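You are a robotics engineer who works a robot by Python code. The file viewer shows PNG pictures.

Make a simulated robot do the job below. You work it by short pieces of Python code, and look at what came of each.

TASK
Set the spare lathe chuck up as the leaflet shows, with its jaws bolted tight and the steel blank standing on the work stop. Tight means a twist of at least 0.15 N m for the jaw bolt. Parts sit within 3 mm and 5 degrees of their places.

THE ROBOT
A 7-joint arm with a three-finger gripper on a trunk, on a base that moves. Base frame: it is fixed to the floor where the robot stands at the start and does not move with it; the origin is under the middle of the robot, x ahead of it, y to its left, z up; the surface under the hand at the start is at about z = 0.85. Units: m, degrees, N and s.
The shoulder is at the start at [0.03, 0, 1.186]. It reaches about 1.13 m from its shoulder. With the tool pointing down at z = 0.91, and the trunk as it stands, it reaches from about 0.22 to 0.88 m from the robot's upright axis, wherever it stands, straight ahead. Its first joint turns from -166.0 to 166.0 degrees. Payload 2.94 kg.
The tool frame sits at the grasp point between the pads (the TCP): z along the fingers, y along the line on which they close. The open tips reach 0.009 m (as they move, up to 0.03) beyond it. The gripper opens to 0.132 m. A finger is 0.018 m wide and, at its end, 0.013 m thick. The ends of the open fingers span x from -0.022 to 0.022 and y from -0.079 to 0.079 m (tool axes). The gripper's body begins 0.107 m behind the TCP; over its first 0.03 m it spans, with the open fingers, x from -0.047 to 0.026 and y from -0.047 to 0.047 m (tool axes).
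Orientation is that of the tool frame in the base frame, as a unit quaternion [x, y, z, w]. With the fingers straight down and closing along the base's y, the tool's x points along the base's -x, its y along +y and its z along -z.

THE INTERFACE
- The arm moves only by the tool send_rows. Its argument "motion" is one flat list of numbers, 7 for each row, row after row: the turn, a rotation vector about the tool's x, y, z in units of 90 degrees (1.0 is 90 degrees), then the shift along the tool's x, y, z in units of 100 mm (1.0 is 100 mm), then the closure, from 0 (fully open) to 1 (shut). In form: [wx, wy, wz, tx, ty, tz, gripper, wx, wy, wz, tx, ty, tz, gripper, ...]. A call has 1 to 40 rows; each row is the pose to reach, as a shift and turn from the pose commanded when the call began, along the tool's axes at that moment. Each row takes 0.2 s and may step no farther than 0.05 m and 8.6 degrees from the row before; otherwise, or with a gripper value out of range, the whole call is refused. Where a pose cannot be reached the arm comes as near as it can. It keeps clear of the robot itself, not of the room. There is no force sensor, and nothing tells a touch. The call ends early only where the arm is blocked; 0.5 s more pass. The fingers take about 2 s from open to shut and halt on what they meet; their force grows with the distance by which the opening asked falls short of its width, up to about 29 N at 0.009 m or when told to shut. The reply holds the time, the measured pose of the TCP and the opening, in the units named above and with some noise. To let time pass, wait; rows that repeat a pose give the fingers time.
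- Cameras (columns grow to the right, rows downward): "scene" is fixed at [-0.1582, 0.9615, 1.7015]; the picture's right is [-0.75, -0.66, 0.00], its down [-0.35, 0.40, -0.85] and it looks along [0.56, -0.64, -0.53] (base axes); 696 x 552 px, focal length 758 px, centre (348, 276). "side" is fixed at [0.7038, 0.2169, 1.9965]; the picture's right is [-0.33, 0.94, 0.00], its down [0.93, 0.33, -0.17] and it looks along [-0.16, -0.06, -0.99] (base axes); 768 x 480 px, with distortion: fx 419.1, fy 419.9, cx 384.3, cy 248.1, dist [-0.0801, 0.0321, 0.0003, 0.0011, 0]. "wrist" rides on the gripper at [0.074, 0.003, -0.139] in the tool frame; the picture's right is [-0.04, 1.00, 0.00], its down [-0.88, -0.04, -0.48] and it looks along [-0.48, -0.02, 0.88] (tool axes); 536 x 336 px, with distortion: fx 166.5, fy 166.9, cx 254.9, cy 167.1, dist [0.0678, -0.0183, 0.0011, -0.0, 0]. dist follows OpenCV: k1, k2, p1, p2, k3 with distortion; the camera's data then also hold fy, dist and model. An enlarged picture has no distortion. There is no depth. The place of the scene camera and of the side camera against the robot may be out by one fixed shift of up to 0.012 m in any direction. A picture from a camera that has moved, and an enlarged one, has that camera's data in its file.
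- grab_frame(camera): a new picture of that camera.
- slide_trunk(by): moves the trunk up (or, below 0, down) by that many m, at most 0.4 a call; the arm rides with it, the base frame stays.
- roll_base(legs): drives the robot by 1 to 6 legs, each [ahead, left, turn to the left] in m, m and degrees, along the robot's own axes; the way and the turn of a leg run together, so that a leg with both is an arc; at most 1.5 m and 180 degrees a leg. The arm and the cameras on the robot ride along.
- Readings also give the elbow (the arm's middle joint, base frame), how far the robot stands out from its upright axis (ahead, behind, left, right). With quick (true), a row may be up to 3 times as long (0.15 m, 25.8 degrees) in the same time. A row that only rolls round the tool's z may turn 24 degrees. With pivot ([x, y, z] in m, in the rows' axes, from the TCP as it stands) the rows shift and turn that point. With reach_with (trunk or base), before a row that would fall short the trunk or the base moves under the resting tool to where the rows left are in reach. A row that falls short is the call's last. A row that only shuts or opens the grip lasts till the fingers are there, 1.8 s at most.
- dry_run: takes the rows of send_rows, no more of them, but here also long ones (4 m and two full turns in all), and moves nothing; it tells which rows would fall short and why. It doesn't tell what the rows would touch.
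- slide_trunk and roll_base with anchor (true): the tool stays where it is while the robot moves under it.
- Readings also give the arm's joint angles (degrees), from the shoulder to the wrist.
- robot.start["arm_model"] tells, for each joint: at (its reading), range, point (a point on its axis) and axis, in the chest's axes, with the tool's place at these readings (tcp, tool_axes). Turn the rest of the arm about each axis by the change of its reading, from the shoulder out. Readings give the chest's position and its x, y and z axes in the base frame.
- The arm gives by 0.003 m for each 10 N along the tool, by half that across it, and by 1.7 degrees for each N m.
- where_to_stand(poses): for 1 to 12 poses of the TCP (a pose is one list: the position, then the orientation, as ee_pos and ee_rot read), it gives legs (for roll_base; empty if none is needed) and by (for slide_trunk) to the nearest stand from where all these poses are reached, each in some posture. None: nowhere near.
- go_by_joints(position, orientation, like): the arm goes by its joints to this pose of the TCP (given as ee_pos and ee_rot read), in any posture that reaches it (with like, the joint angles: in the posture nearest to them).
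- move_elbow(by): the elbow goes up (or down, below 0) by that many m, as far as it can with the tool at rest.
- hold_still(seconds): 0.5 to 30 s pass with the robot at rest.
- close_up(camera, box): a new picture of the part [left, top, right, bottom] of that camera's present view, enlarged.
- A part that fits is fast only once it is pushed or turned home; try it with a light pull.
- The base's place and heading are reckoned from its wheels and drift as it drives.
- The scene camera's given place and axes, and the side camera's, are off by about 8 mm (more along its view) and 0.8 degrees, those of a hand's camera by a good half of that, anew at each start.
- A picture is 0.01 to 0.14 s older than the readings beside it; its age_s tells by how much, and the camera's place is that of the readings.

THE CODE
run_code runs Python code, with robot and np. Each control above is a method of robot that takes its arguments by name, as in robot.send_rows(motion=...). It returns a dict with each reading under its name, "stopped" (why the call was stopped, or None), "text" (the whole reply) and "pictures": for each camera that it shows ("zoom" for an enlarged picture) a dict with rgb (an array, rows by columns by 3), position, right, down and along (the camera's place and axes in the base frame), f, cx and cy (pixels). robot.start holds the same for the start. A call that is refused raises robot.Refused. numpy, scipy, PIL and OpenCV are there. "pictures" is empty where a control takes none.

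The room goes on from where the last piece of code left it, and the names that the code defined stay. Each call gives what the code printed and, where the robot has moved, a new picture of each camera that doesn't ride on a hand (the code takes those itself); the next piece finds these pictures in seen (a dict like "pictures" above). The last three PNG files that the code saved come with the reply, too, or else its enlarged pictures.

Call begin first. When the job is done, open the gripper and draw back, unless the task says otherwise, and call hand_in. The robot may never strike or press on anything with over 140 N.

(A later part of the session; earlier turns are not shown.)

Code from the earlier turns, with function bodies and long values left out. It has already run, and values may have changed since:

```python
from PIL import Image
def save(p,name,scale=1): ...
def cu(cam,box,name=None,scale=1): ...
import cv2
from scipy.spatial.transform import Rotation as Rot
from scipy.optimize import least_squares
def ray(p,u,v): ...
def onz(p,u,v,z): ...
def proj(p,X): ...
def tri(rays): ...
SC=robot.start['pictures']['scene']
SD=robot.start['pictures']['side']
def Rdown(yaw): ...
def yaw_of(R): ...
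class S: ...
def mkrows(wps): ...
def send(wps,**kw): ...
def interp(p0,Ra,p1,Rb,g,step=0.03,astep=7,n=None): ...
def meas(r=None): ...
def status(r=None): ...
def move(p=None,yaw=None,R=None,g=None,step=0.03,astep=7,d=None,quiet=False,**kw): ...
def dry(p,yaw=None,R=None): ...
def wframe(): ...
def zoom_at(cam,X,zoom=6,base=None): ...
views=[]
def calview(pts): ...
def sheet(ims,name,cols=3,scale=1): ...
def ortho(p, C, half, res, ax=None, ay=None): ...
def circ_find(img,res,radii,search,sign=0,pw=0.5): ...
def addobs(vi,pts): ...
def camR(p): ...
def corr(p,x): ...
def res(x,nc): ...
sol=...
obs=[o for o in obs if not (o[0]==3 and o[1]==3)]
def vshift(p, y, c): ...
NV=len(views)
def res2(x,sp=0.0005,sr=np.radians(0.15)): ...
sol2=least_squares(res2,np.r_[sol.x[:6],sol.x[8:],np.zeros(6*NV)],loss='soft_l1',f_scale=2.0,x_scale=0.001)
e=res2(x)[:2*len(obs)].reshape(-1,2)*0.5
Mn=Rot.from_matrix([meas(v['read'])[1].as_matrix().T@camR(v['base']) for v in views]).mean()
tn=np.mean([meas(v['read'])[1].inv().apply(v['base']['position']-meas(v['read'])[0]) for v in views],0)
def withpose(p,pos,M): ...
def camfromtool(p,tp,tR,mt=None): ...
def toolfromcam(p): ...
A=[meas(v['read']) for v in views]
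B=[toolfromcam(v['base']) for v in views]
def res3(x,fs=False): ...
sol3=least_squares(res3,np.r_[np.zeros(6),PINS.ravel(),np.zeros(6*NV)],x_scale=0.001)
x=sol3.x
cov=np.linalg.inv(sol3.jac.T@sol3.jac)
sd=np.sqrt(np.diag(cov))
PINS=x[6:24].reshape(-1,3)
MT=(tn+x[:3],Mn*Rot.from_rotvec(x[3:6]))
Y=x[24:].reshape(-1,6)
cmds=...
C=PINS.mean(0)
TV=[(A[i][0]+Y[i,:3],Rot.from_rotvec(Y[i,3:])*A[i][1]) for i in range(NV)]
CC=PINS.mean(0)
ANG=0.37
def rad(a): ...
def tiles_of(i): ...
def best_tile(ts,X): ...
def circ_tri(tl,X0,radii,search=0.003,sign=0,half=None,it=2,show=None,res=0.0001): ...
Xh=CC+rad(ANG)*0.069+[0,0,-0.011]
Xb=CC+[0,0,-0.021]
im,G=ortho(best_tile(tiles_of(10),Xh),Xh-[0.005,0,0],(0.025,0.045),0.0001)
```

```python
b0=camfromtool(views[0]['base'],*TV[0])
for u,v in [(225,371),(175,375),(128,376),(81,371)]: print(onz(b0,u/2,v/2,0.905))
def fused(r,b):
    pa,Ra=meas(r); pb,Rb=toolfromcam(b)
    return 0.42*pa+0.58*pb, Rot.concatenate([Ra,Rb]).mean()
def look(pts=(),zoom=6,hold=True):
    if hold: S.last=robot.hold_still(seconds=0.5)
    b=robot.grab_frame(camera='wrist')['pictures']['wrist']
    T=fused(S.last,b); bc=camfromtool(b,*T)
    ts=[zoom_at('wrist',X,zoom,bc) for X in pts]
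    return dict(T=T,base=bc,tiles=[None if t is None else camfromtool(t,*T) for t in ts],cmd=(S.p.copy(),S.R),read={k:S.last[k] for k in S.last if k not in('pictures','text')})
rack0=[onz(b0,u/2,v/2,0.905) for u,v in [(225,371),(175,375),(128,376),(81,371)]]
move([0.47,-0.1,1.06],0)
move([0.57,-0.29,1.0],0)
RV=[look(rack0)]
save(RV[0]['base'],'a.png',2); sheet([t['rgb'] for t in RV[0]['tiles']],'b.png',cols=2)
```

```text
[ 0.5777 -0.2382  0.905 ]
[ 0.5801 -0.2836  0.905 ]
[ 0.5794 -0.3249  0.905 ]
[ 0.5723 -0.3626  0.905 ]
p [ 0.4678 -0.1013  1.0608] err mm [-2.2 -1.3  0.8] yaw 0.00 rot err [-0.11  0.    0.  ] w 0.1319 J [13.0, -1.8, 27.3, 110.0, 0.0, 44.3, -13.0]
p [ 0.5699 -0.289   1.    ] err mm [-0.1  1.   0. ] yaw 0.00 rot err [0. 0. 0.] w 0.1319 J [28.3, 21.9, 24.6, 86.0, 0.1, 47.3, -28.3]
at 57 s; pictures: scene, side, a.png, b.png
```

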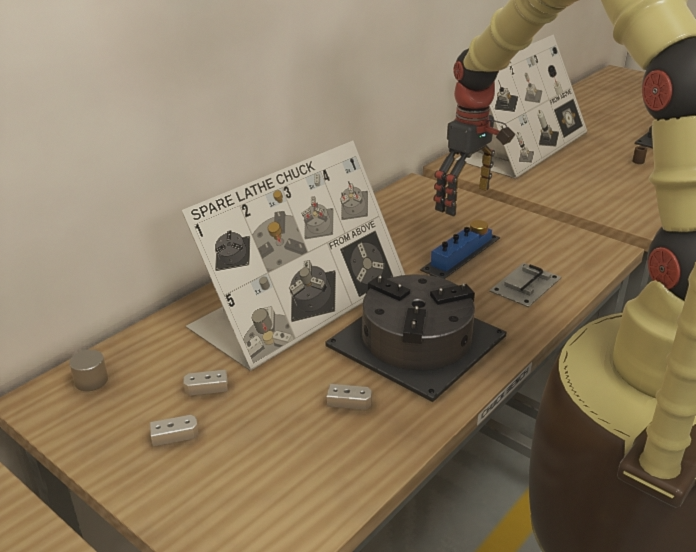

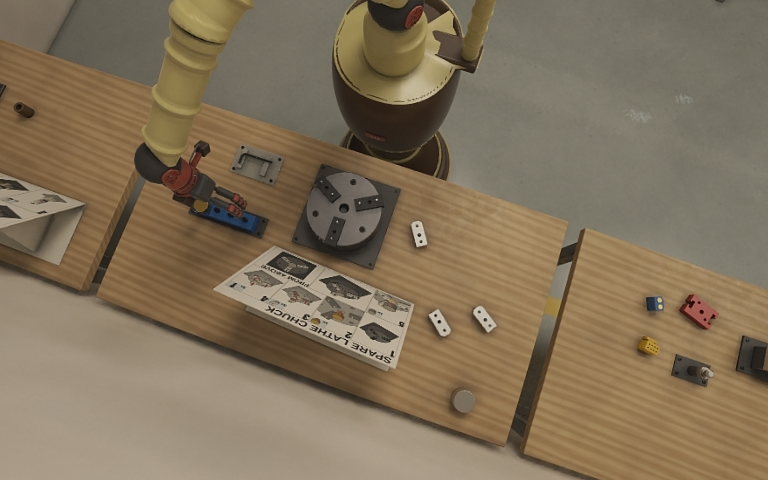

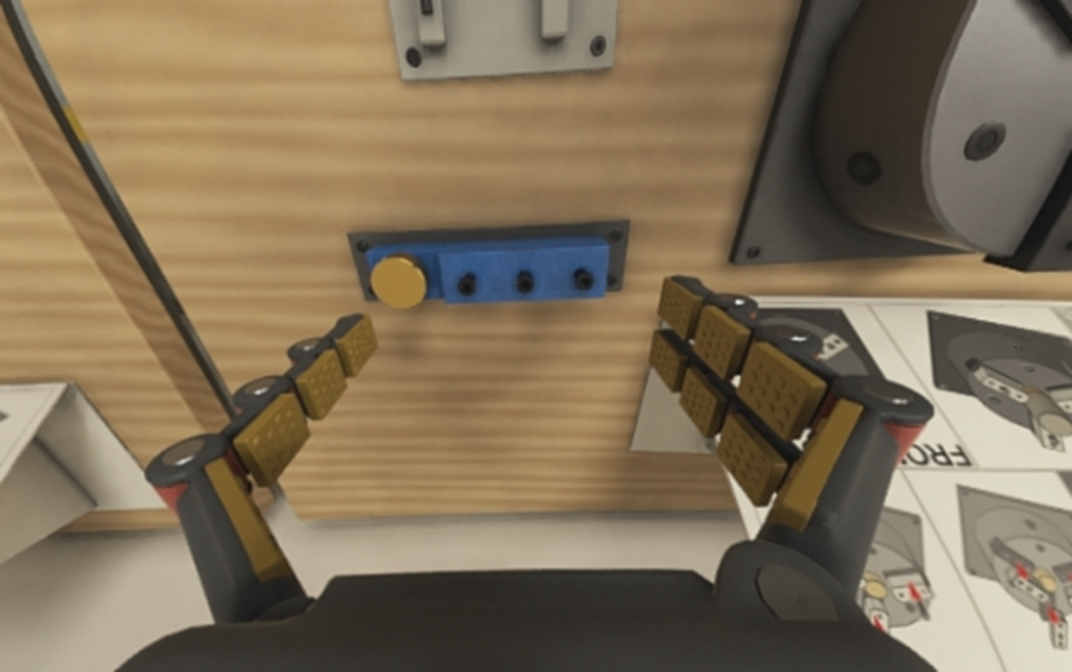

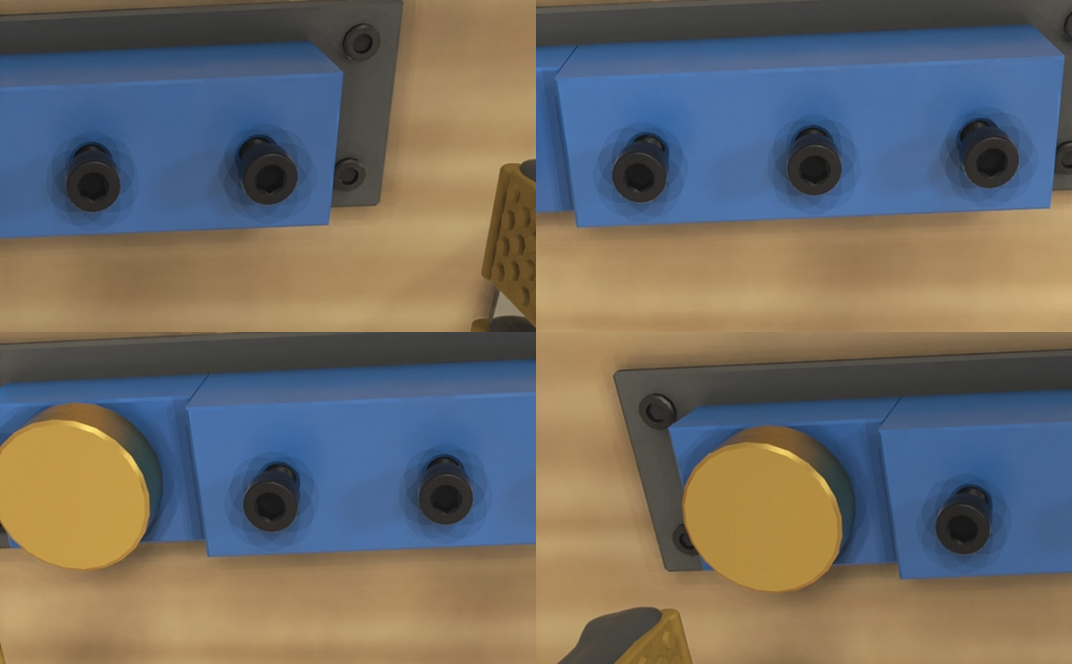

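```python
for p,y in [([0.57,-0.30,0.99],-45),([0.57,-0.30,0.99],-90),([0.56,-0.29,0.99],-140),([0.56,-0.29,0.99],-10),([0.57,-0.28,0.99],45),([0.57,-0.28,0.99],90)]:
    move(p,y); RV.append(look(rack0))
t0=RV[0]['tiles']
g=[onz(t0[0],270,178,0.915),onz(t0[0],93,185,0.915),onz(t0[2],270,505-332,0.915),onz(t0[3],762-536,517-332,0.905)]
print(g)
ims=[]
for v in RV:
    for k in range(4):
        ims.append(ortho(best_tile(v['tiles'],g[k]),g[k],0.025,0.0002)[0])
sheet(ims,'a.png',cols=8,scale=0.8)
```

```text
p [ 0.5683 -0.2984  0.9908] err mm [-1.7  1.6  0.8] yaw -44.92 rot err [0.15 0.06 0.08] w 0.1319 J [29.2, 22.8, 24.9, 85.2, 0.2, 46.9, 15.5]
p [ 0.5688 -0.2984  0.9907] err mm [-1.2  1.6  0.7] yaw -90.16 rot err [ 0.24  0.08 -0.16] w 0.1319 J [29.2, 22.9, 25.1, 84.9, 0.2, 47.1, 60.9]
p [ 0.5581 -0.288   0.9928] err mm [-1.9  2.   2.8] yaw -140.23 rot err [-0.07 -0.15 -0.23] w 0.1319 J [28.7, 20.7, 26.1, 87.3, 0.1, 45.5, 111.4]
p [ 0.5602 -0.2884  0.9916] err mm [0.2 1.6 1.6] yaw -9.87 rot err [0.02 0.23 0.13] w 0.1319 J [28.7, 20.9, 26.4, 86.5, 0.0, 46.2, -18.9]
p [ 0.5684 -0.2794  0.9909] err mm [-1.6  0.6  0.9] yaw 45.28 rot err [0.11 0.04 0.28] w 0.1319 J [27.5, 21.2, 26.5, 86.0, 0.0, 46.1, -72.8]
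p [ 0.5705 -0.2805  0.991 ] err mm [ 0.5 -0.5  1. ] yaw 90.24 rot err [-0.    0.16  0.24] w 0.1319 J [27.5, 21.3, 26.5, 85.7, 0.0, 46.4, -117.7]
[array([ 0.5773, -0.2402,  0.915 ]), array([ 0.5775, -0.2814,  0.915 ]), array([ 0.5778, -0.3227,  0.915 ]), array([ 0.5769, -0.373 ,  0.905 ])]
at 75 s; pictures: scene, side, a.png
```

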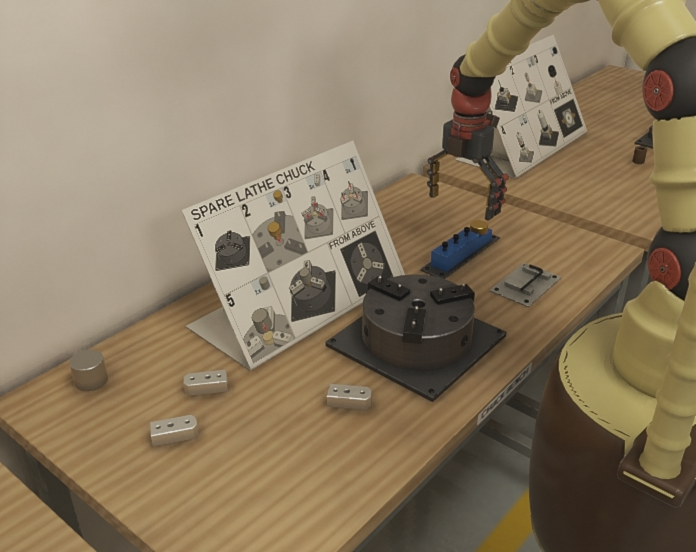

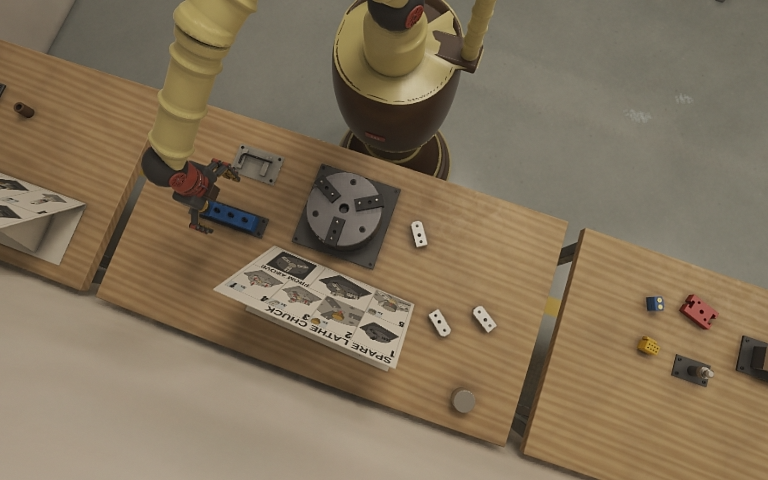

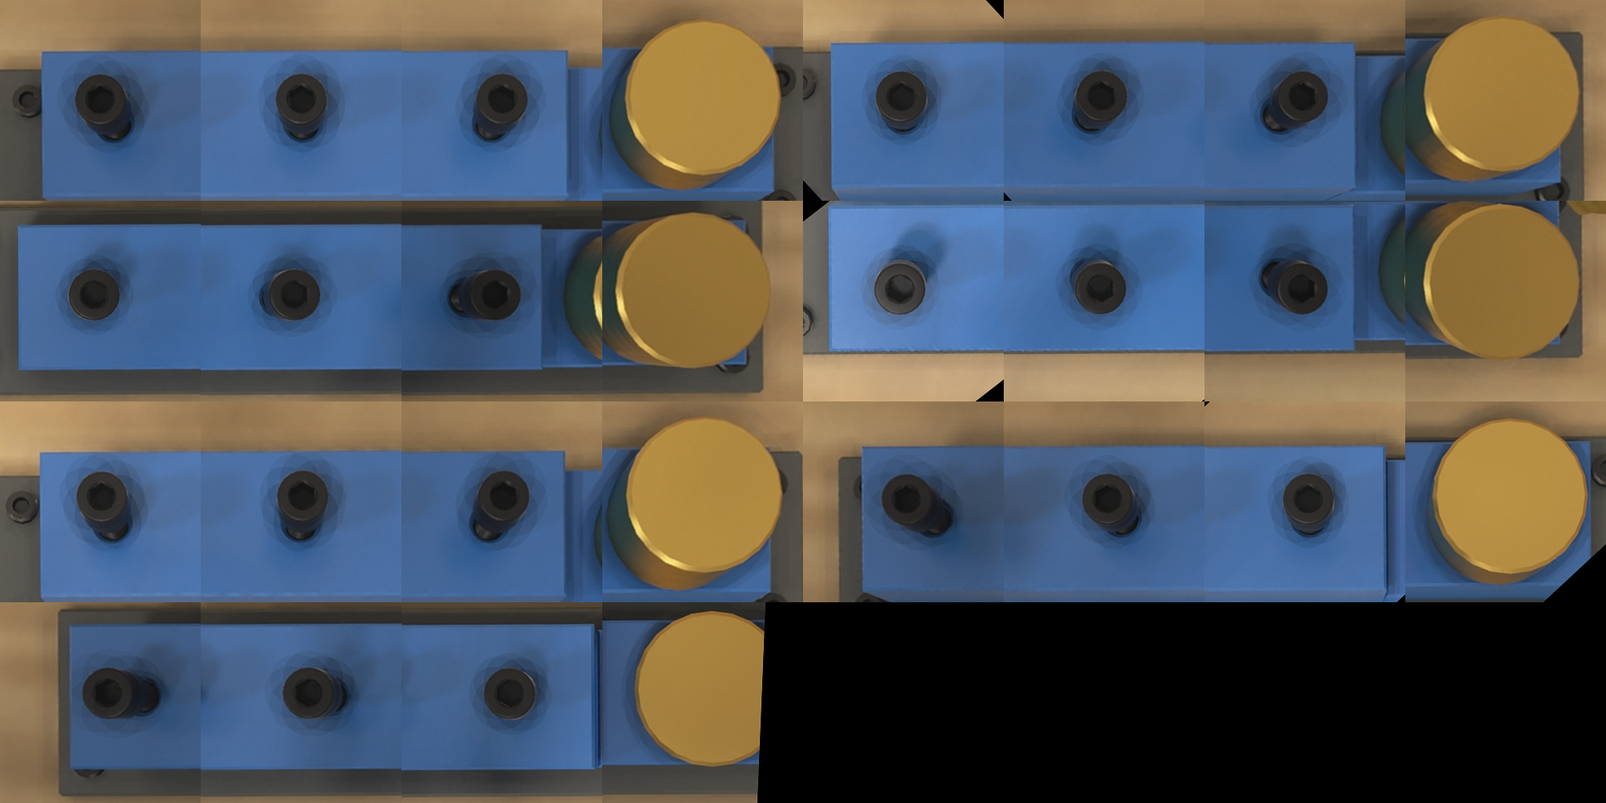

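```python
BOLT=[]
for k in range(3):
    X,e,rr=circ_tri([best_tile(v['tiles'],g[k]) for v in RV],g[k],np.arange(0.0058,0.0068,0.0001),search=0.005,show='a.png'); print(X,e.round(2),rr); BOLT.append(X)
STOP,e,rr=circ_tri([best_tile(v['tiles'],g[3]) for v in RV],g[3],np.arange(0.0175,0.0195,0.0002),search=0.005,res=0.0002,show='b.png'); print(STOP,e.round(2),rr)
```

```text
[ 0.5795 -0.2393  0.9106] [0.31 0.25 0.73 0.13 1.02 0.31 0.49] [6.3 6.5 6.4 6.5 6.3 6.4 6.4]
[ 0.5797 -0.2814  0.9105] [0.31 0.13 0.78 0.13 1.15 0.36 0.43] [6.4 6.5 6.5 6.5 6.4 6.5 6.5]
[ 0.5801 -0.3236  0.9107] [0.32 0.14 0.76 0.13 1.1  0.43 0.36] [6.4 6.4 6.4 6.4 6.4 6.5 6.5]
[ 0.5806 -0.3759  0.899 ] [0.41 0.15 0.62 0.23 0.8  0.5  0.68] [19.1 19.1 19.3 19.3 19.1 19.1 19.3]
at 75 s; pictures: a.png, b.png
```

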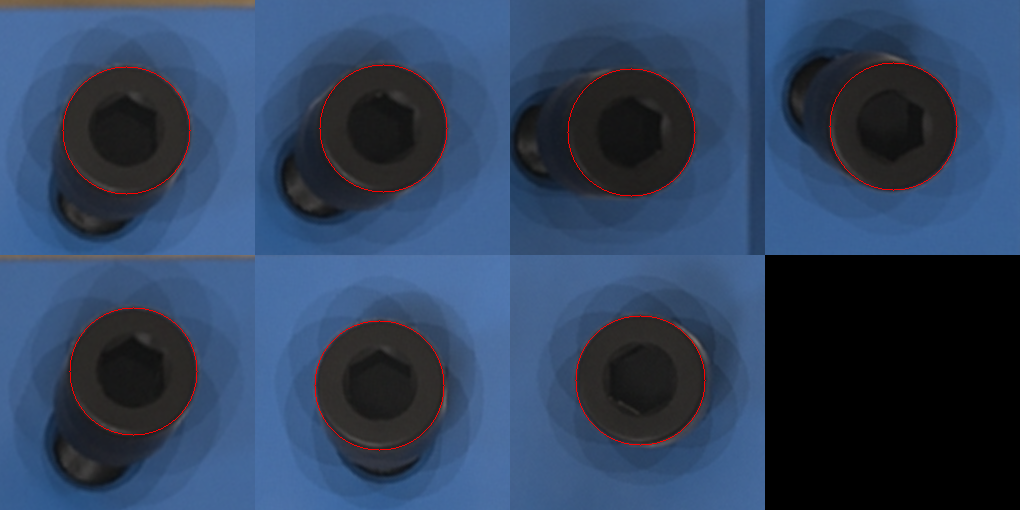

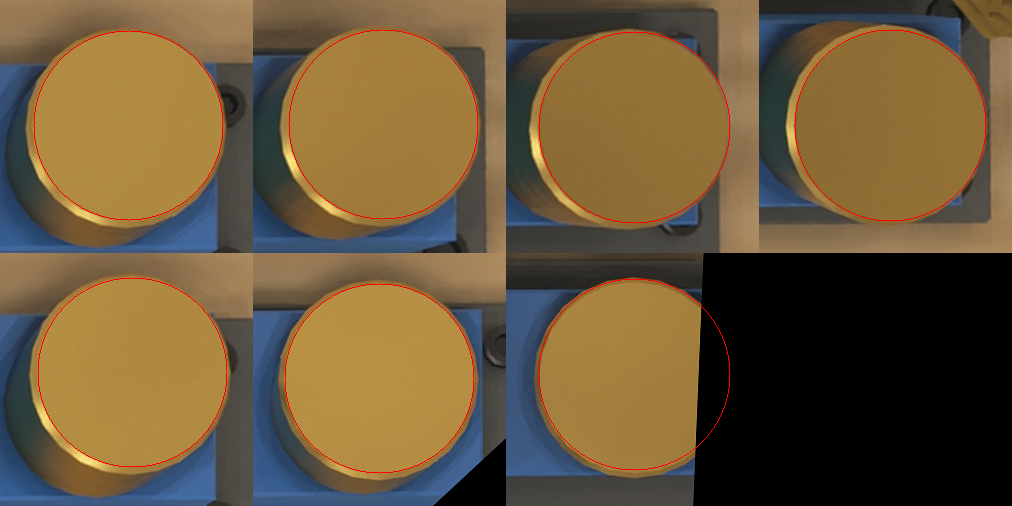

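```python
move([0.55,-0.22,1.08],30)
move([0.46,0.0,1.08],0)
move([0.46,0.22,1.06],0)
jaw0=[np.array([0.455,0.215,0.875]),np.array([0.66,0.345,0.875]),np.array([0.61,0.455,0.875])]
move([0.46,0.24,1.0],0)
JV=[look(jaw0)]
save(JV[0]['base'],'a.png',2); sheet([t['rgb'] for t in JV[0]['tiles']],'b.png',cols=2)
```

```text
p [ 0.5495 -0.2191  1.0837] err mm [-0.5  0.9  3.7] yaw 30.02 rot err [-0.14  0.08  0.02] w 0.1319 J [23.0, 10.6, 24.4, 91.9, -0.1, 52.9, -52.9]
p [0.4592 0.0016 1.0828] err mm [-0.8  1.6  2.8] yaw 0.11 rot err [-0.11  0.11  0.11] w 0.1319 J [-0.2, -6.3, 28.7, 111.2, -0.1, 46.4, 0.2]
p [0.4611 0.2201 1.0587] err mm [ 1.1  0.1 -1.3] yaw 0.11 rot err [-0.11  0.11  0.11] w 0.1319 J [-27.0, 1.5, 29.0, 103.8, 0.0, 45.6, 26.9]
p [0.4601 0.2412 1.0018] err mm [0.1 1.2 1.8] yaw 0.11 rot err [-0.23  0.    0.11] w 0.1319 J [-29.2, 6.1, 32.2, 102.6, -0.1, 39.1, 29.2]
at 84 s; pictures: scene, side, a.png, b.png
```

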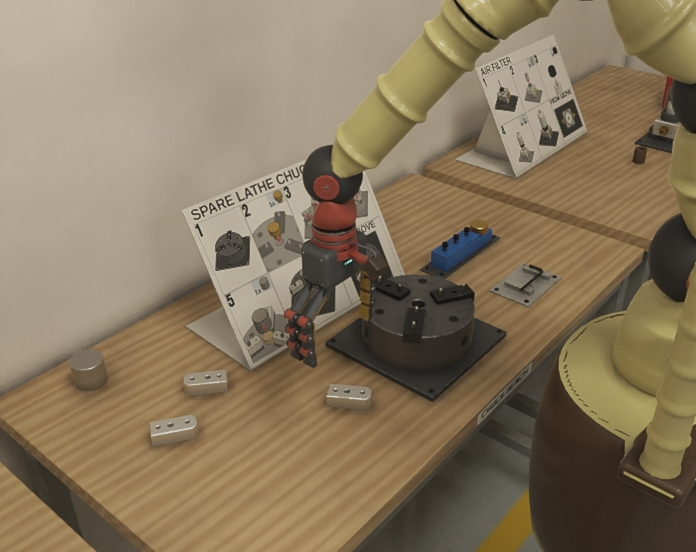

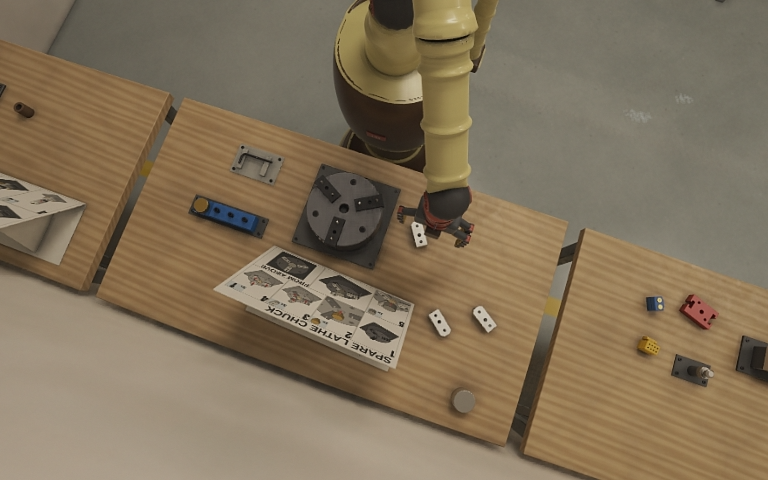

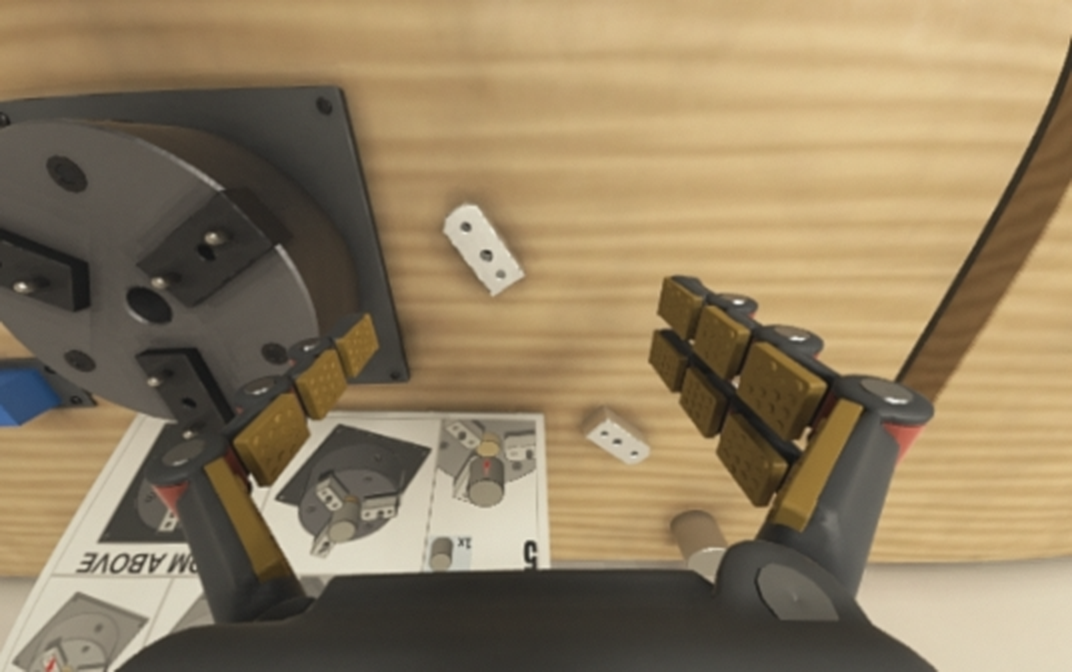

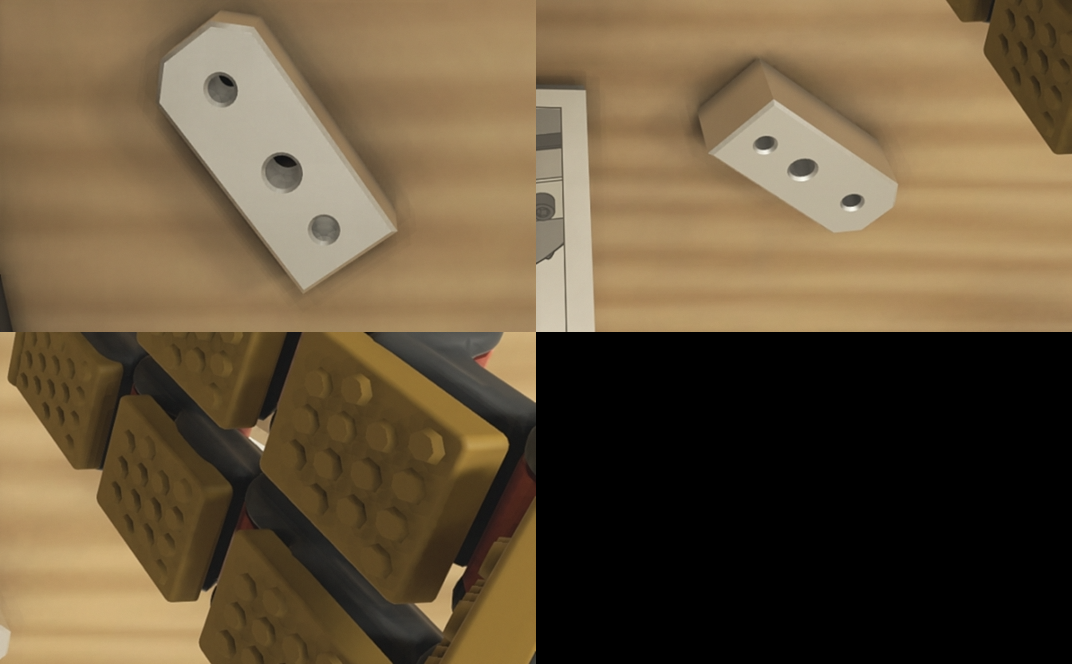

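```python
for p,y in [([0.46,0.24,0.99],60),([0.46,0.24,0.99],120),([0.46,0.24,0.99],-60),([0.46,0.24,0.99],-120)]:
    move(p,y); JV.append(look(jaw0[:1]))
move([0.5,0.40,1.0],-30)
JV2=[]
for p,y in [([0.60,0.42,0.98],0),([0.60,0.43,0.98],-60),([0.60,0.43,0.98],-110),([0.58,0.43,0.98],50),([0.58,0.43,0.98],0)]:
    move(p,y); JV2.append(look(jaw0[1:]+[np.array([0.83,0.46,0.89])]))
ims=[ortho(v['tiles'][0],jaw0[0],0.05,0.0004)[0] for v in JV]
for k in (1,2): ims+=[ortho(v['tiles'][k-1],jaw0[k],0.05,0.0004)[0] for v in JV2]
sheet(ims,'a.png',cols=5)
```

```text
p [0.4601 0.2414 0.9928] err mm [0.1 1.4 2.8] yaw 60.00 rot err [-0.06  0.1   0.  ] w 0.1319 J [-29.2, 6.7, 32.8, 102.5, -0.1, 37.9, -30.7]
p [0.4606 0.2412 0.9922] err mm [0.6 1.2 2.2] yaw 120.25 rot err [-0.36  0.07  0.25] w 0.1319 J [-29.3, 6.7, 32.9, 102.4, -0.3, 38.1, -90.6]
p [0.4581 0.2385 0.9914] err mm [-1.9 -1.5  1.4] yaw -60.00 rot err [ 0.11  0.2  -0.  ] w 0.1319 J [-29.0, 6.3, 33.3, 102.4, 0.4, 37.9, 88.7]
p [0.4604 0.2398 0.991 ] err mm [ 0.4 -0.2  1. ] yaw -120.00 rot err [-0.04 -0.16  0.  ] w 0.1319 J [-29.2, 6.3, 33.4, 102.3, 0.0, 37.6, 149.2]
p [0.499  0.4003 1.0001] err mm [-1.   0.3  0.1] yaw -29.91 rot err [0.   0.   0.09] w 0.1319 J [-40.5, 21.1, 27.3, 83.8, 0.1, 47.4, 70.1]
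p [0.601  0.4206 0.9793] err mm [ 1.   0.6 -0.7] yaw 0.11 rot err [-0.11 -0.23  0.11] w 0.1319 J [-36.4, 35.5, 22.2, 68.1, -0.2, 53.7, 36.4]
p [0.6005 0.4292 0.981 ] err mm [ 0.5 -0.8  1. ] yaw -59.84 rot err [-0.11 -0.2   0.16] w 0.1319 J [-37.1, 36.2, 21.8, 67.0, -0.2, 54.6, 97.1]
p [0.5984 0.4296 0.9812] err mm [-1.6 -0.4  1.2] yaw -110.20 rot err [-0.13  0.19 -0.2 ] w 0.1319 J [-37.1, 36.2, 21.9, 66.9, 0.0, 54.8, 147.3]
p [0.5779 0.4309 0.9817] err mm [-2.1  0.9  1.7] yaw 50.31 rot err [-0.26  0.01  0.31] w 0.1319 J [-38.1, 33.6, 23.3, 69.6, -0.1, 53.2, -12.1]
p [0.5797 0.4299 0.9804] err mm [-0.3 -0.1  0.4] yaw -0.11 rot err [-0.11 -0.11 -0.11] w 0.1319 J [-38.2, 33.5, 23.5, 69.7, -0.2, 53.0, 38.4]
at 118 s; pictures: scene, side, a.png
```

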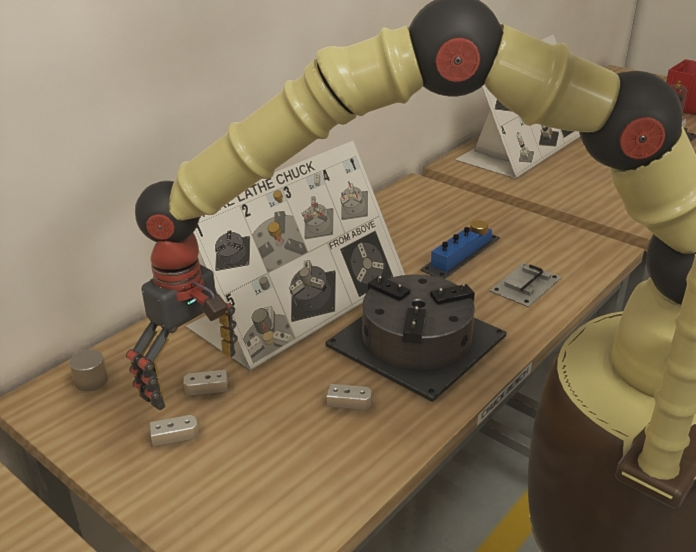

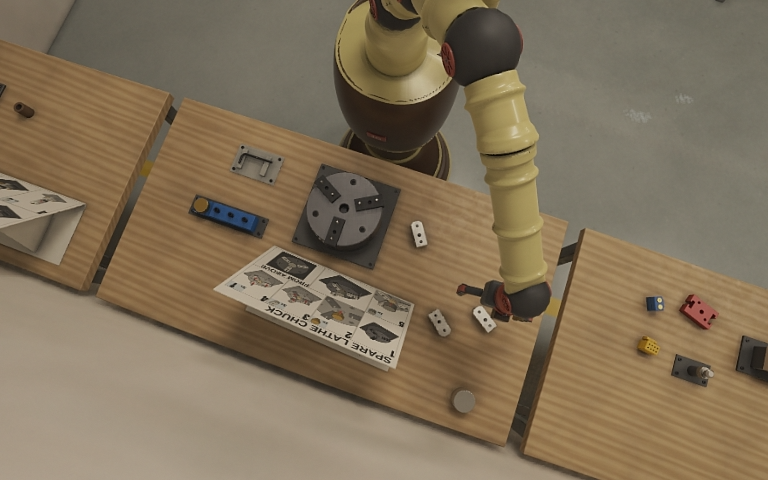

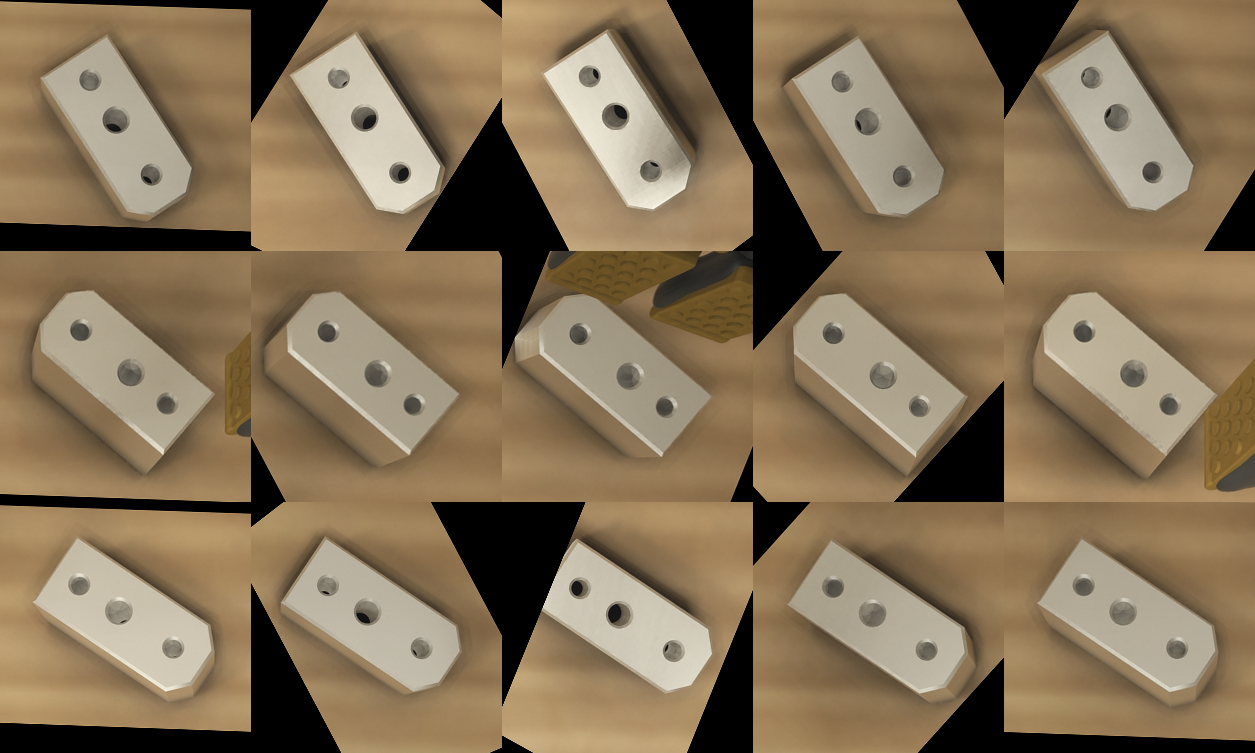

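```python
def opx(C,u,v,half=0.05,res=0.0004): 
    n=round(half/res); return np.array(C)+np.array([-(v-n)*res,-(u-n)*res,0])
guess=[[(151,174),(116,119),(90,80)],[(80,330-251),(131,373-251),(167,404-251)],[(173,648-502),(119,610-502),(79,585-502)]]
JAW=[]
for k in range(3):
    tl=[v['tiles'][0] for v in JV] if k==0 else [v['tiles'][k-1] for v in JV2]
    H=[]
    for j,(u,v) in enumerate(guess[k]):
        X,e,rr=circ_tri(tl,opx(jaw0[k],u,v),np.arange(0.0052,0.0059,0.0001) if j==1 else np.arange(0.0042,0.0049,0.0001),search=0.003,show='abc'[j]+'.png')
        print(k,j,X,e.round(2),rr); H.append(X)
    H=np.array(H); JAW.append(H); d=H[2]-H[0]
    print('len',np.linalg.norm(d[:2]),np.linalg.norm((H[1]-H[0])[:2]),'outward dir',np.degrees(np.arctan2(d[1],d[0])))
```

```text
0 0 [0.4358 0.2051 0.8745] [0.68 0.61 0.93 1.21 0.31] [4.4 4.4 4.4 4.4 4.4]
0 1 [0.4578 0.2193 0.8744] [0.78 0.65 0.96 1.19 0.32] [5.5 5.5 5.5 5.5 5.5]
0 2 [0.4738 0.2296 0.8745] [0.77 0.64 0.98 1.17 0.27] [4.4 4.4 4.4 4.4 4.4]
len 0.04523376377979645 0.02612574637132957 outward dir 32.89760197898968
1 0 [0.678  0.3631 0.8746] [0.89 0.79 0.93 0.44 0.39] [4.4 4.4 4.4 4.4 4.4]
1 1 [0.6611 0.3432 0.8746] [0.86 0.77 0.9  0.45 0.31] [5.6 5.5 5.5 5.5 5.5]
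1 2 [0.6487 0.3286 0.8747] [0.89 0.8  0.87 0.47 0.37] [4.5 4.4 4.4 4.4 4.4]
len 0.045259532483752 0.02614028744324897 outward dir -130.37675446790047
2 0 [0.6014 0.4362 0.8751] [0.63 0.78 0.91 0.49 0.45] [4.4 4.4 4.4 4.4 4.4]
2 1 [0.616  0.4578 0.875 ] [0.62 0.75 0.95 0.52 0.43] [5.5 5.5 5.5 5.5 5.5]
2 2 [0.6266 0.4737 0.8751] [0.61 0.75 0.95 0.51 0.43] [4.4 4.4 4.4 4.4 4.4]
len 0.04516317163131689 0.026087847934082278 outward dir 56.13841683325104
at 118 s; pictures: a.png, b.png, c.png
```

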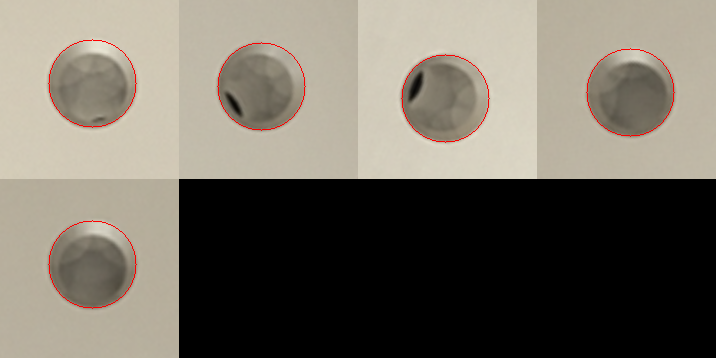

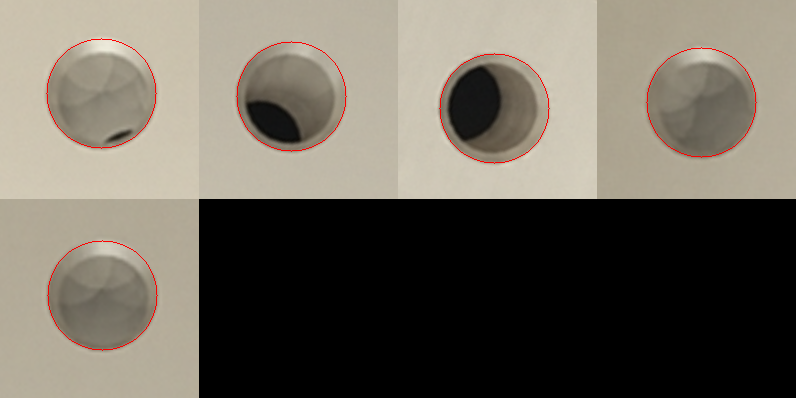

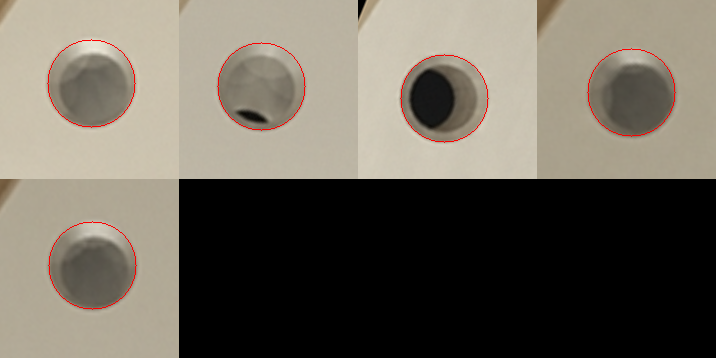

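```python
def detect(t,X,radii,search=0.002,sign=0,res=0.0001):
    im,G=ortho(t,X,max(radii)+search+0.001,res); b=circ_find(im,res,radii,search,sign=sign)
    return proj(t,G[b[2],b[1]]),G[b[2],b[1]],b
def inimg(t,X,m=30):
    u,v=proj(t,X); H,W=t['rgb'].shape[:2]; return m<u<W-m and m<v<H-m
AV=[dict(A=A[i],B=B[i]) for i in range(NV)]
OB=[(vi,k,t,uv) for vi,k,t,uv,_,_ in obs]
P0=list(PINS)+BOLT+[X for H in JAW for X in H]
def addview(v,ids,radii):
    pa,Ra=meas(v['read']); pb=(v['T'][0]-0.42*pa)/0.58; Rb=v['T'][1]*Ra.inv()*v['T'][1]
    AV.append(dict(A=(pa,Ra),B=(pb,Rb)))
    for k,r_ in zip(ids,radii):
        t=best_tile([t for t in v['tiles'] if t is not None],P0[k])
        if inimg(t,P0[k]): OB.append((len(AV)-1,k,t,detect(t,P0[k],[r_])[0]))
for v in RV: addview(v,[6,7,8],[0.0064]*3)
for v in JV: addview(v,[9,10,11],[0.0044,0.0055,0.0044])
for v in JV2: addview(v,range(12,18),[0.0044,0.0055,0.0044]*2)
N2=len(AV); NP=len(P0)
def res4(x,w):
    mt=(tn+x[:3],Mn*Rot.from_rotvec(x[3:6])); P=x[6:6+3*NP].reshape(-1,3); Y=x[6+3*NP:].reshape(-1,6); o=[]; pr=[]
    T=[(AV[i]['A'][0]+Y[i,:3],Rot.from_rotvec(Y[i,3:])*AV[i]['A'][1]) for i in range(N2)]
    Cm=[(tp+tR.apply(mt[0]),(tR*mt[1]).as_matrix()) for tp,tR in T]
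    for vi,k,t,uv in OB: o.append((proj(withpose(t,*Cm[vi]),P[k])-uv)/0.3)
    for i in range(N2):
        pr+=[Y[i,:3]/0.0007,Y[i,3:]/np.radians(0.1),(T[i][0]-AV[i]['B'][0])/0.0006,(T[i][1]*AV[i]['B'][1].inv()).as_rotvec()/np.radians(0.1)]
    sc=[(np.linalg.norm(P[a]-P[b])-0.045)*w for a,b in [(0,1),(2,3),(4,5),(9,11),(12,14),(15,17)]]
    flat=[(P[k,2]-P[:6,2].mean())/0.0001 for k in range(6)]
    return np.r_[np.concatenate(o),np.concatenate(pr),x[:3]/0.004,x[3:6]/np.radians(0.4),sc,flat]
x0=np.r_[sol3.x[:6],np.ravel(P0),np.zeros(6*N2)]
for w in (0,1/0.00005):
    sol4=least_squares(res4,x0,args=(w,),x_scale=0.001,max_nfev=8); x=sol4.x; x0=x
    P=x[6:6+3*NP].reshape(-1,3)
    print(sol4.cost,x[:3]*1000,np.degrees(x[3:6]),np.linalg.norm(P[0]-P[1]),np.abs(sol4.fun[:2*len(OB)]).max()*0.3); print(P)
```

```text
179.51147227225232 [-1.5972 -0.986   4.4091] [ 0.1146 -0.1217 -0.3697] 0.0452033281304027 0.7944697525993548
[[ 0.4242 -0.067   0.9578]
 [ 0.4466 -0.0277  0.9577]
 [ 0.4461  0.0471  0.9577]
 [ 0.4232  0.086   0.9577]
 [ 0.5111  0.0101  0.9577]
 [ 0.5563  0.0104  0.9576]
 [ 0.5795 -0.2393  0.9108]
 [ 0.5798 -0.2814  0.9106]
 [ 0.5801 -0.3235  0.9108]
 [ 0.4358  0.2052  0.8747]
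 [ 0.4578  0.2194  0.8746]
 [ 0.4738  0.2297  0.8747]
 [ 0.6779  0.3634  0.875 ]
 [ 0.661   0.3435  0.8748]
 [ 0.6487  0.3289  0.8748]
 [ 0.6014  0.4363  0.8753]
 [ 0.616   0.4579  0.8752]
 [ 0.6266  0.4737  0.8753]]
181.12267357092875 [-1.8937 -1.0012  4.9384] [ 0.1141 -0.1199 -0.37  ] 0.04501066578953644 0.797545936238464
[[ 0.4244 -0.0667  0.9581]
 [ 0.4467 -0.0276  0.9581]
 [ 0.4462  0.0469  0.958 ]
 [ 0.4234  0.0857  0.9581]
 [ 0.5109  0.0101  0.9581]
 [ 0.5559  0.0104  0.958 ]
 [ 0.5794 -0.2395  0.9113]
 [ 0.5797 -0.2814  0.9111]
 [ 0.58   -0.3234  0.9113]
 [ 0.4359  0.2053  0.8753]
 [ 0.4578  0.2195  0.8752]
 [ 0.4737  0.2298  0.8754]
 [ 0.6776  0.3637  0.8753]
 [ 0.6608  0.3438  0.8751]
 [ 0.6485  0.3293  0.8752]
 [ 0.6014  0.4362  0.8756]
 [ 0.6159  0.4578  0.8755]
 [ 0.6265  0.4736  0.8755]]
at 118 s; pictures: none, as the robot has not moved
```

```python
MT=(tn+x[:3],Mn*Rot.from_rotvec(x[3:6])); PTS=P.copy()
PINS=P[:6].copy(); BOLT=P[6:9].copy(); JAW=P[9:].reshape(3,3,3).copy(); CC=PINS.mean(0)
ANG=np.mean((np.degrees(np.arctan2((PINS-CC)[:,1],(PINS-CC)[:,0]))+60)%120-60); print(CC,ANG)
def fitcam(ob,x0=np.zeros(6)):
    f=lambda x: np.r_[np.concatenate([proj(corr(t,x),X)-uv for t,X,uv in ob]),x[:3]/0.015,x[3:]/0.02]
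    s=least_squares(f,x0,x_scale=0.001,loss='soft_l1'); return s.x,s.fun[:-6].reshape(-1,2)
bore=CC+[0,0,-0.022]; stp=np.array([0.5806,-0.3759,0.8995])
XC={}
XC['scene'],e=fitcam([(SC,bore,(418.5,304.5)),(SC,stp,(479,224.5)),(SC,JAW[1,1],(207.3,377)),(SC,JAW[2,1],(171.5,425)),(SC,BOLT[0],(444,243)),(SC,PINS[5],(380.5,277))]); print(XC['scene'],e)
XC['side'],e=fitcam([(SD,bore,(344,208)),(SD,stp,(201,205)),(SD,JAW[1,1],(439,321.5)),(SD,JAW[2,1],(485,319.5)),(SD,JAW[0,1],(419,235))]); print(XC['side'],e)
def fixed(cam,X,zoom=6):
    b=corr(SC if cam=='scene' else SD,XC[cam]); t=zoom_at(cam,X,zoom,b); return corr(t,XC[cam])
RAD=[0.0019]*6+[0.0064]*3+[0.0044,0.0055,0.0044]*3
for cam in ('scene','side'):
    b=corr(SC if cam=='scene' else SD,XC[cam])
    raw=[zoom_at(cam,X,6,b) for X in PTS]
    for it in range(2):
        ob=[];ims=[]
        for t,X,r_ in zip(raw,PTS,RAD):
            tc=corr(t,XC[cam]); uv,Xp,bb=detect(tc,X,[r_],search=0.004 if it==0 else 0.001,res=0.0002,sign=-1 if r_<0.002 else 0); ob.append((t,X,uv))
            im=ortho(tc,Xp,0.012,0.0002)[0].copy(); cv2.circle(im,(60,60),int(round(r_/0.0002)),(255,0,0),1); ims.append(im)
        XC[cam],e=fitcam(ob,XC[cam])
    print(cam,XC[cam],e.round(1).T); sheet(ims,cam+'.png',cols=9)
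```

```text
[0.4679 0.0098 0.9581] 0.3815199646668894
[ 0.0099 -0.0081  0.0061 -0.0073  0.0163  0.0073] [[ 0.2282 -0.2915]
 [-0.6521  0.0816]
 [ 0.6933  0.0306]
 [-0.4818 -0.068 ]
 [ 0.5625  0.3575]
 [-0.2563 -0.0875]]
[-0.0034 -0.0015 -0.0028  0.0035 -0.0071 -0.0008] [[-0.2308  0.107 ]
 [-0.0033 -0.1226]
 [ 0.0677 -0.0896]
 [ 0.0561 -0.0134]
 [ 0.0692  0.0971]]
scene [ 0.0179 -0.0136  0.0055 -0.0114  0.0107  0.0069] [[ 0.7 -0.3  0.5  0.5 -0.1  1.   0.1 -0.  -0.7 -1.6 -1.6 -1.7 -0.1 -0.2 -0.1  0.6  0.6  0.6]
 [-0.8 -1.4 -1.2 -1.1 -1.8  2.9  0.2  0.7  0.1  3.5  3.4  3.2 -0.9 -0.2 -0.1  0.1  0.  -0. ]]
side [-0.0051 -0.0096  0.0005 -0.0034 -0.0059 -0.0012] [[-0.  -0.  -0.1 -0.5 -0.1 -0.1 -0.4  0.2  0.   0.2  0.2  0.7 -0.  -0.  -0.5  0.1  0.1  0.1]
 [ 0.   0.   0.  -0.1 -0.  -0.  -0.1 -0.4  0.   0.6  0.6  0.7  0.1  0.  -0.1 -0.4 -0.4 -0.4]]
at 118 s; pictures: scene.png, side.png
```

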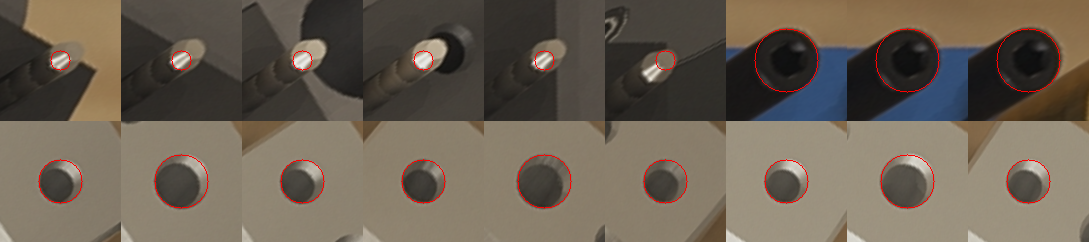

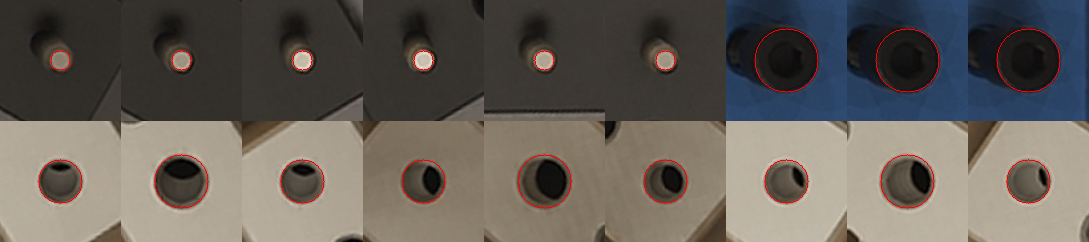

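```python
cam='scene'; b=corr(SC,XC[cam]); raw=[zoom_at(cam,X,6,b) for X in PTS]
ob=[(t,X,detect(corr(t,XC[cam]),X,[r_],search=0.002,res=0.0002)[0]) for t,X,r_ in zip(raw[5:],PTS[5:],RAD[5:])]
XC[cam],e=fitcam(ob+ob[:1]*4,XC[cam]); print(e.round(1).T)
ob=[];ims=[]
for t,X,r_ in zip(raw,PTS,RAD):
    tc=corr(t,XC[cam]); uv,Xp,bb=detect(tc,X,[r_],search=0.0008 if r_<0.002 else 0.002,res=0.0002); ob.append((t,X,uv))
    im=ortho(tc,Xp,0.012,0.0002)[0].copy(); cv2.circle(im,(60,60),int(round(r_/0.0002)),(255,0,0),1); ims.append(im)
XC[cam],e=fitcam(ob,XC[cam]); print(XC[cam],e.round(1).T); sheet(ims,'a.png',cols=9)
move([0.50,0.30,1.02],-41)
def grip(g,n=1):
    r=send([(S.p,S.R,g)]*n); print('g',g,'w',r['grip_width'],'t',r['clock']); return r
ims=[];ims2=[]; GL=[]
def mark(t,X,col=(0,255,0),im=None,r=3):
    im=np.ascontiguousarray(t['rgb']).copy() if im is None else im
    for u,v in np.atleast_2d(proj(t,X)): cv2.circle(im,(int(round(u*16)),int(round(v*16))),r*16,col,1,cv2.LINE_AA,4)
    return im
for gg in (0.3,0.5,0.7,0.8,0.9,1.0):
    grip(gg); v=look([S.p],zoom=2.5); GL.append(v); t=fixed('scene',S.p+[0,0,0.03],5)
    tp,tR=v['T']; pts=[tp+tR.apply([0,0,z]) for z in (0,0.01,0.02,0.03)]
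    ims.append(mark(t,pts)); ims2.append(mark(v['tiles'][0],pts))
sheet(ims,'b.png',scale=0.75); sheet(ims2,'c.png')
```

```text
[[ 0.3 -0.1  0.1 -0.4 -1.  -0.8 -1.  -0.1 -0.1 -0.   0.2  0.7  0.7  0.3  0.3  0.3  0.3]
 [-4.4  0.6  1.1  1.1  1.2  1.2  0.7  0.3  0.7  0.5 -0.1 -0.3 -0.1 -4.4 -4.4 -4.4 -4.4]]
[ 0.0217 -0.0035  0.0066 -0.0044  0.0082  0.0119] [[ 0.7  0.6  0.4  0.4  0.2  0.1 -0.1 -0.2 -0.3 -0.6 -0.7 -0.8 -0.7 -0.2 -0.2  0.4  0.4  0.3]
 [-0.3 -0.1  0.1  0.1  0.4  0.7 -0.4  0.1 -0.3 -0.2 -0.  -0.6  0.6  0.8  0.7 -0.6 -0.4 -0.3]]
p [0.4993 0.2979 1.0219] err mm [-0.7 -2.1  1.9] yaw -41.11 rot err [-0.07  0.15 -0.11] w 0.1319 J [-32.5, 11.7, 30.1, 92.3, 0.0, 45.6, 73.6]
g 0.3 w 0.0921 t 122.3
g 0.5 w 0.0659 t 123.6
g 0.7 w 0.04 t 124.9
g 0.8 w 0.026 t 126.3
g 0.9 w 0.0129 t 127.8
g 1.0 w 0.0001 t 129.1
at 130 s; pictures: scene, side, a.png, b.png, c.png
```

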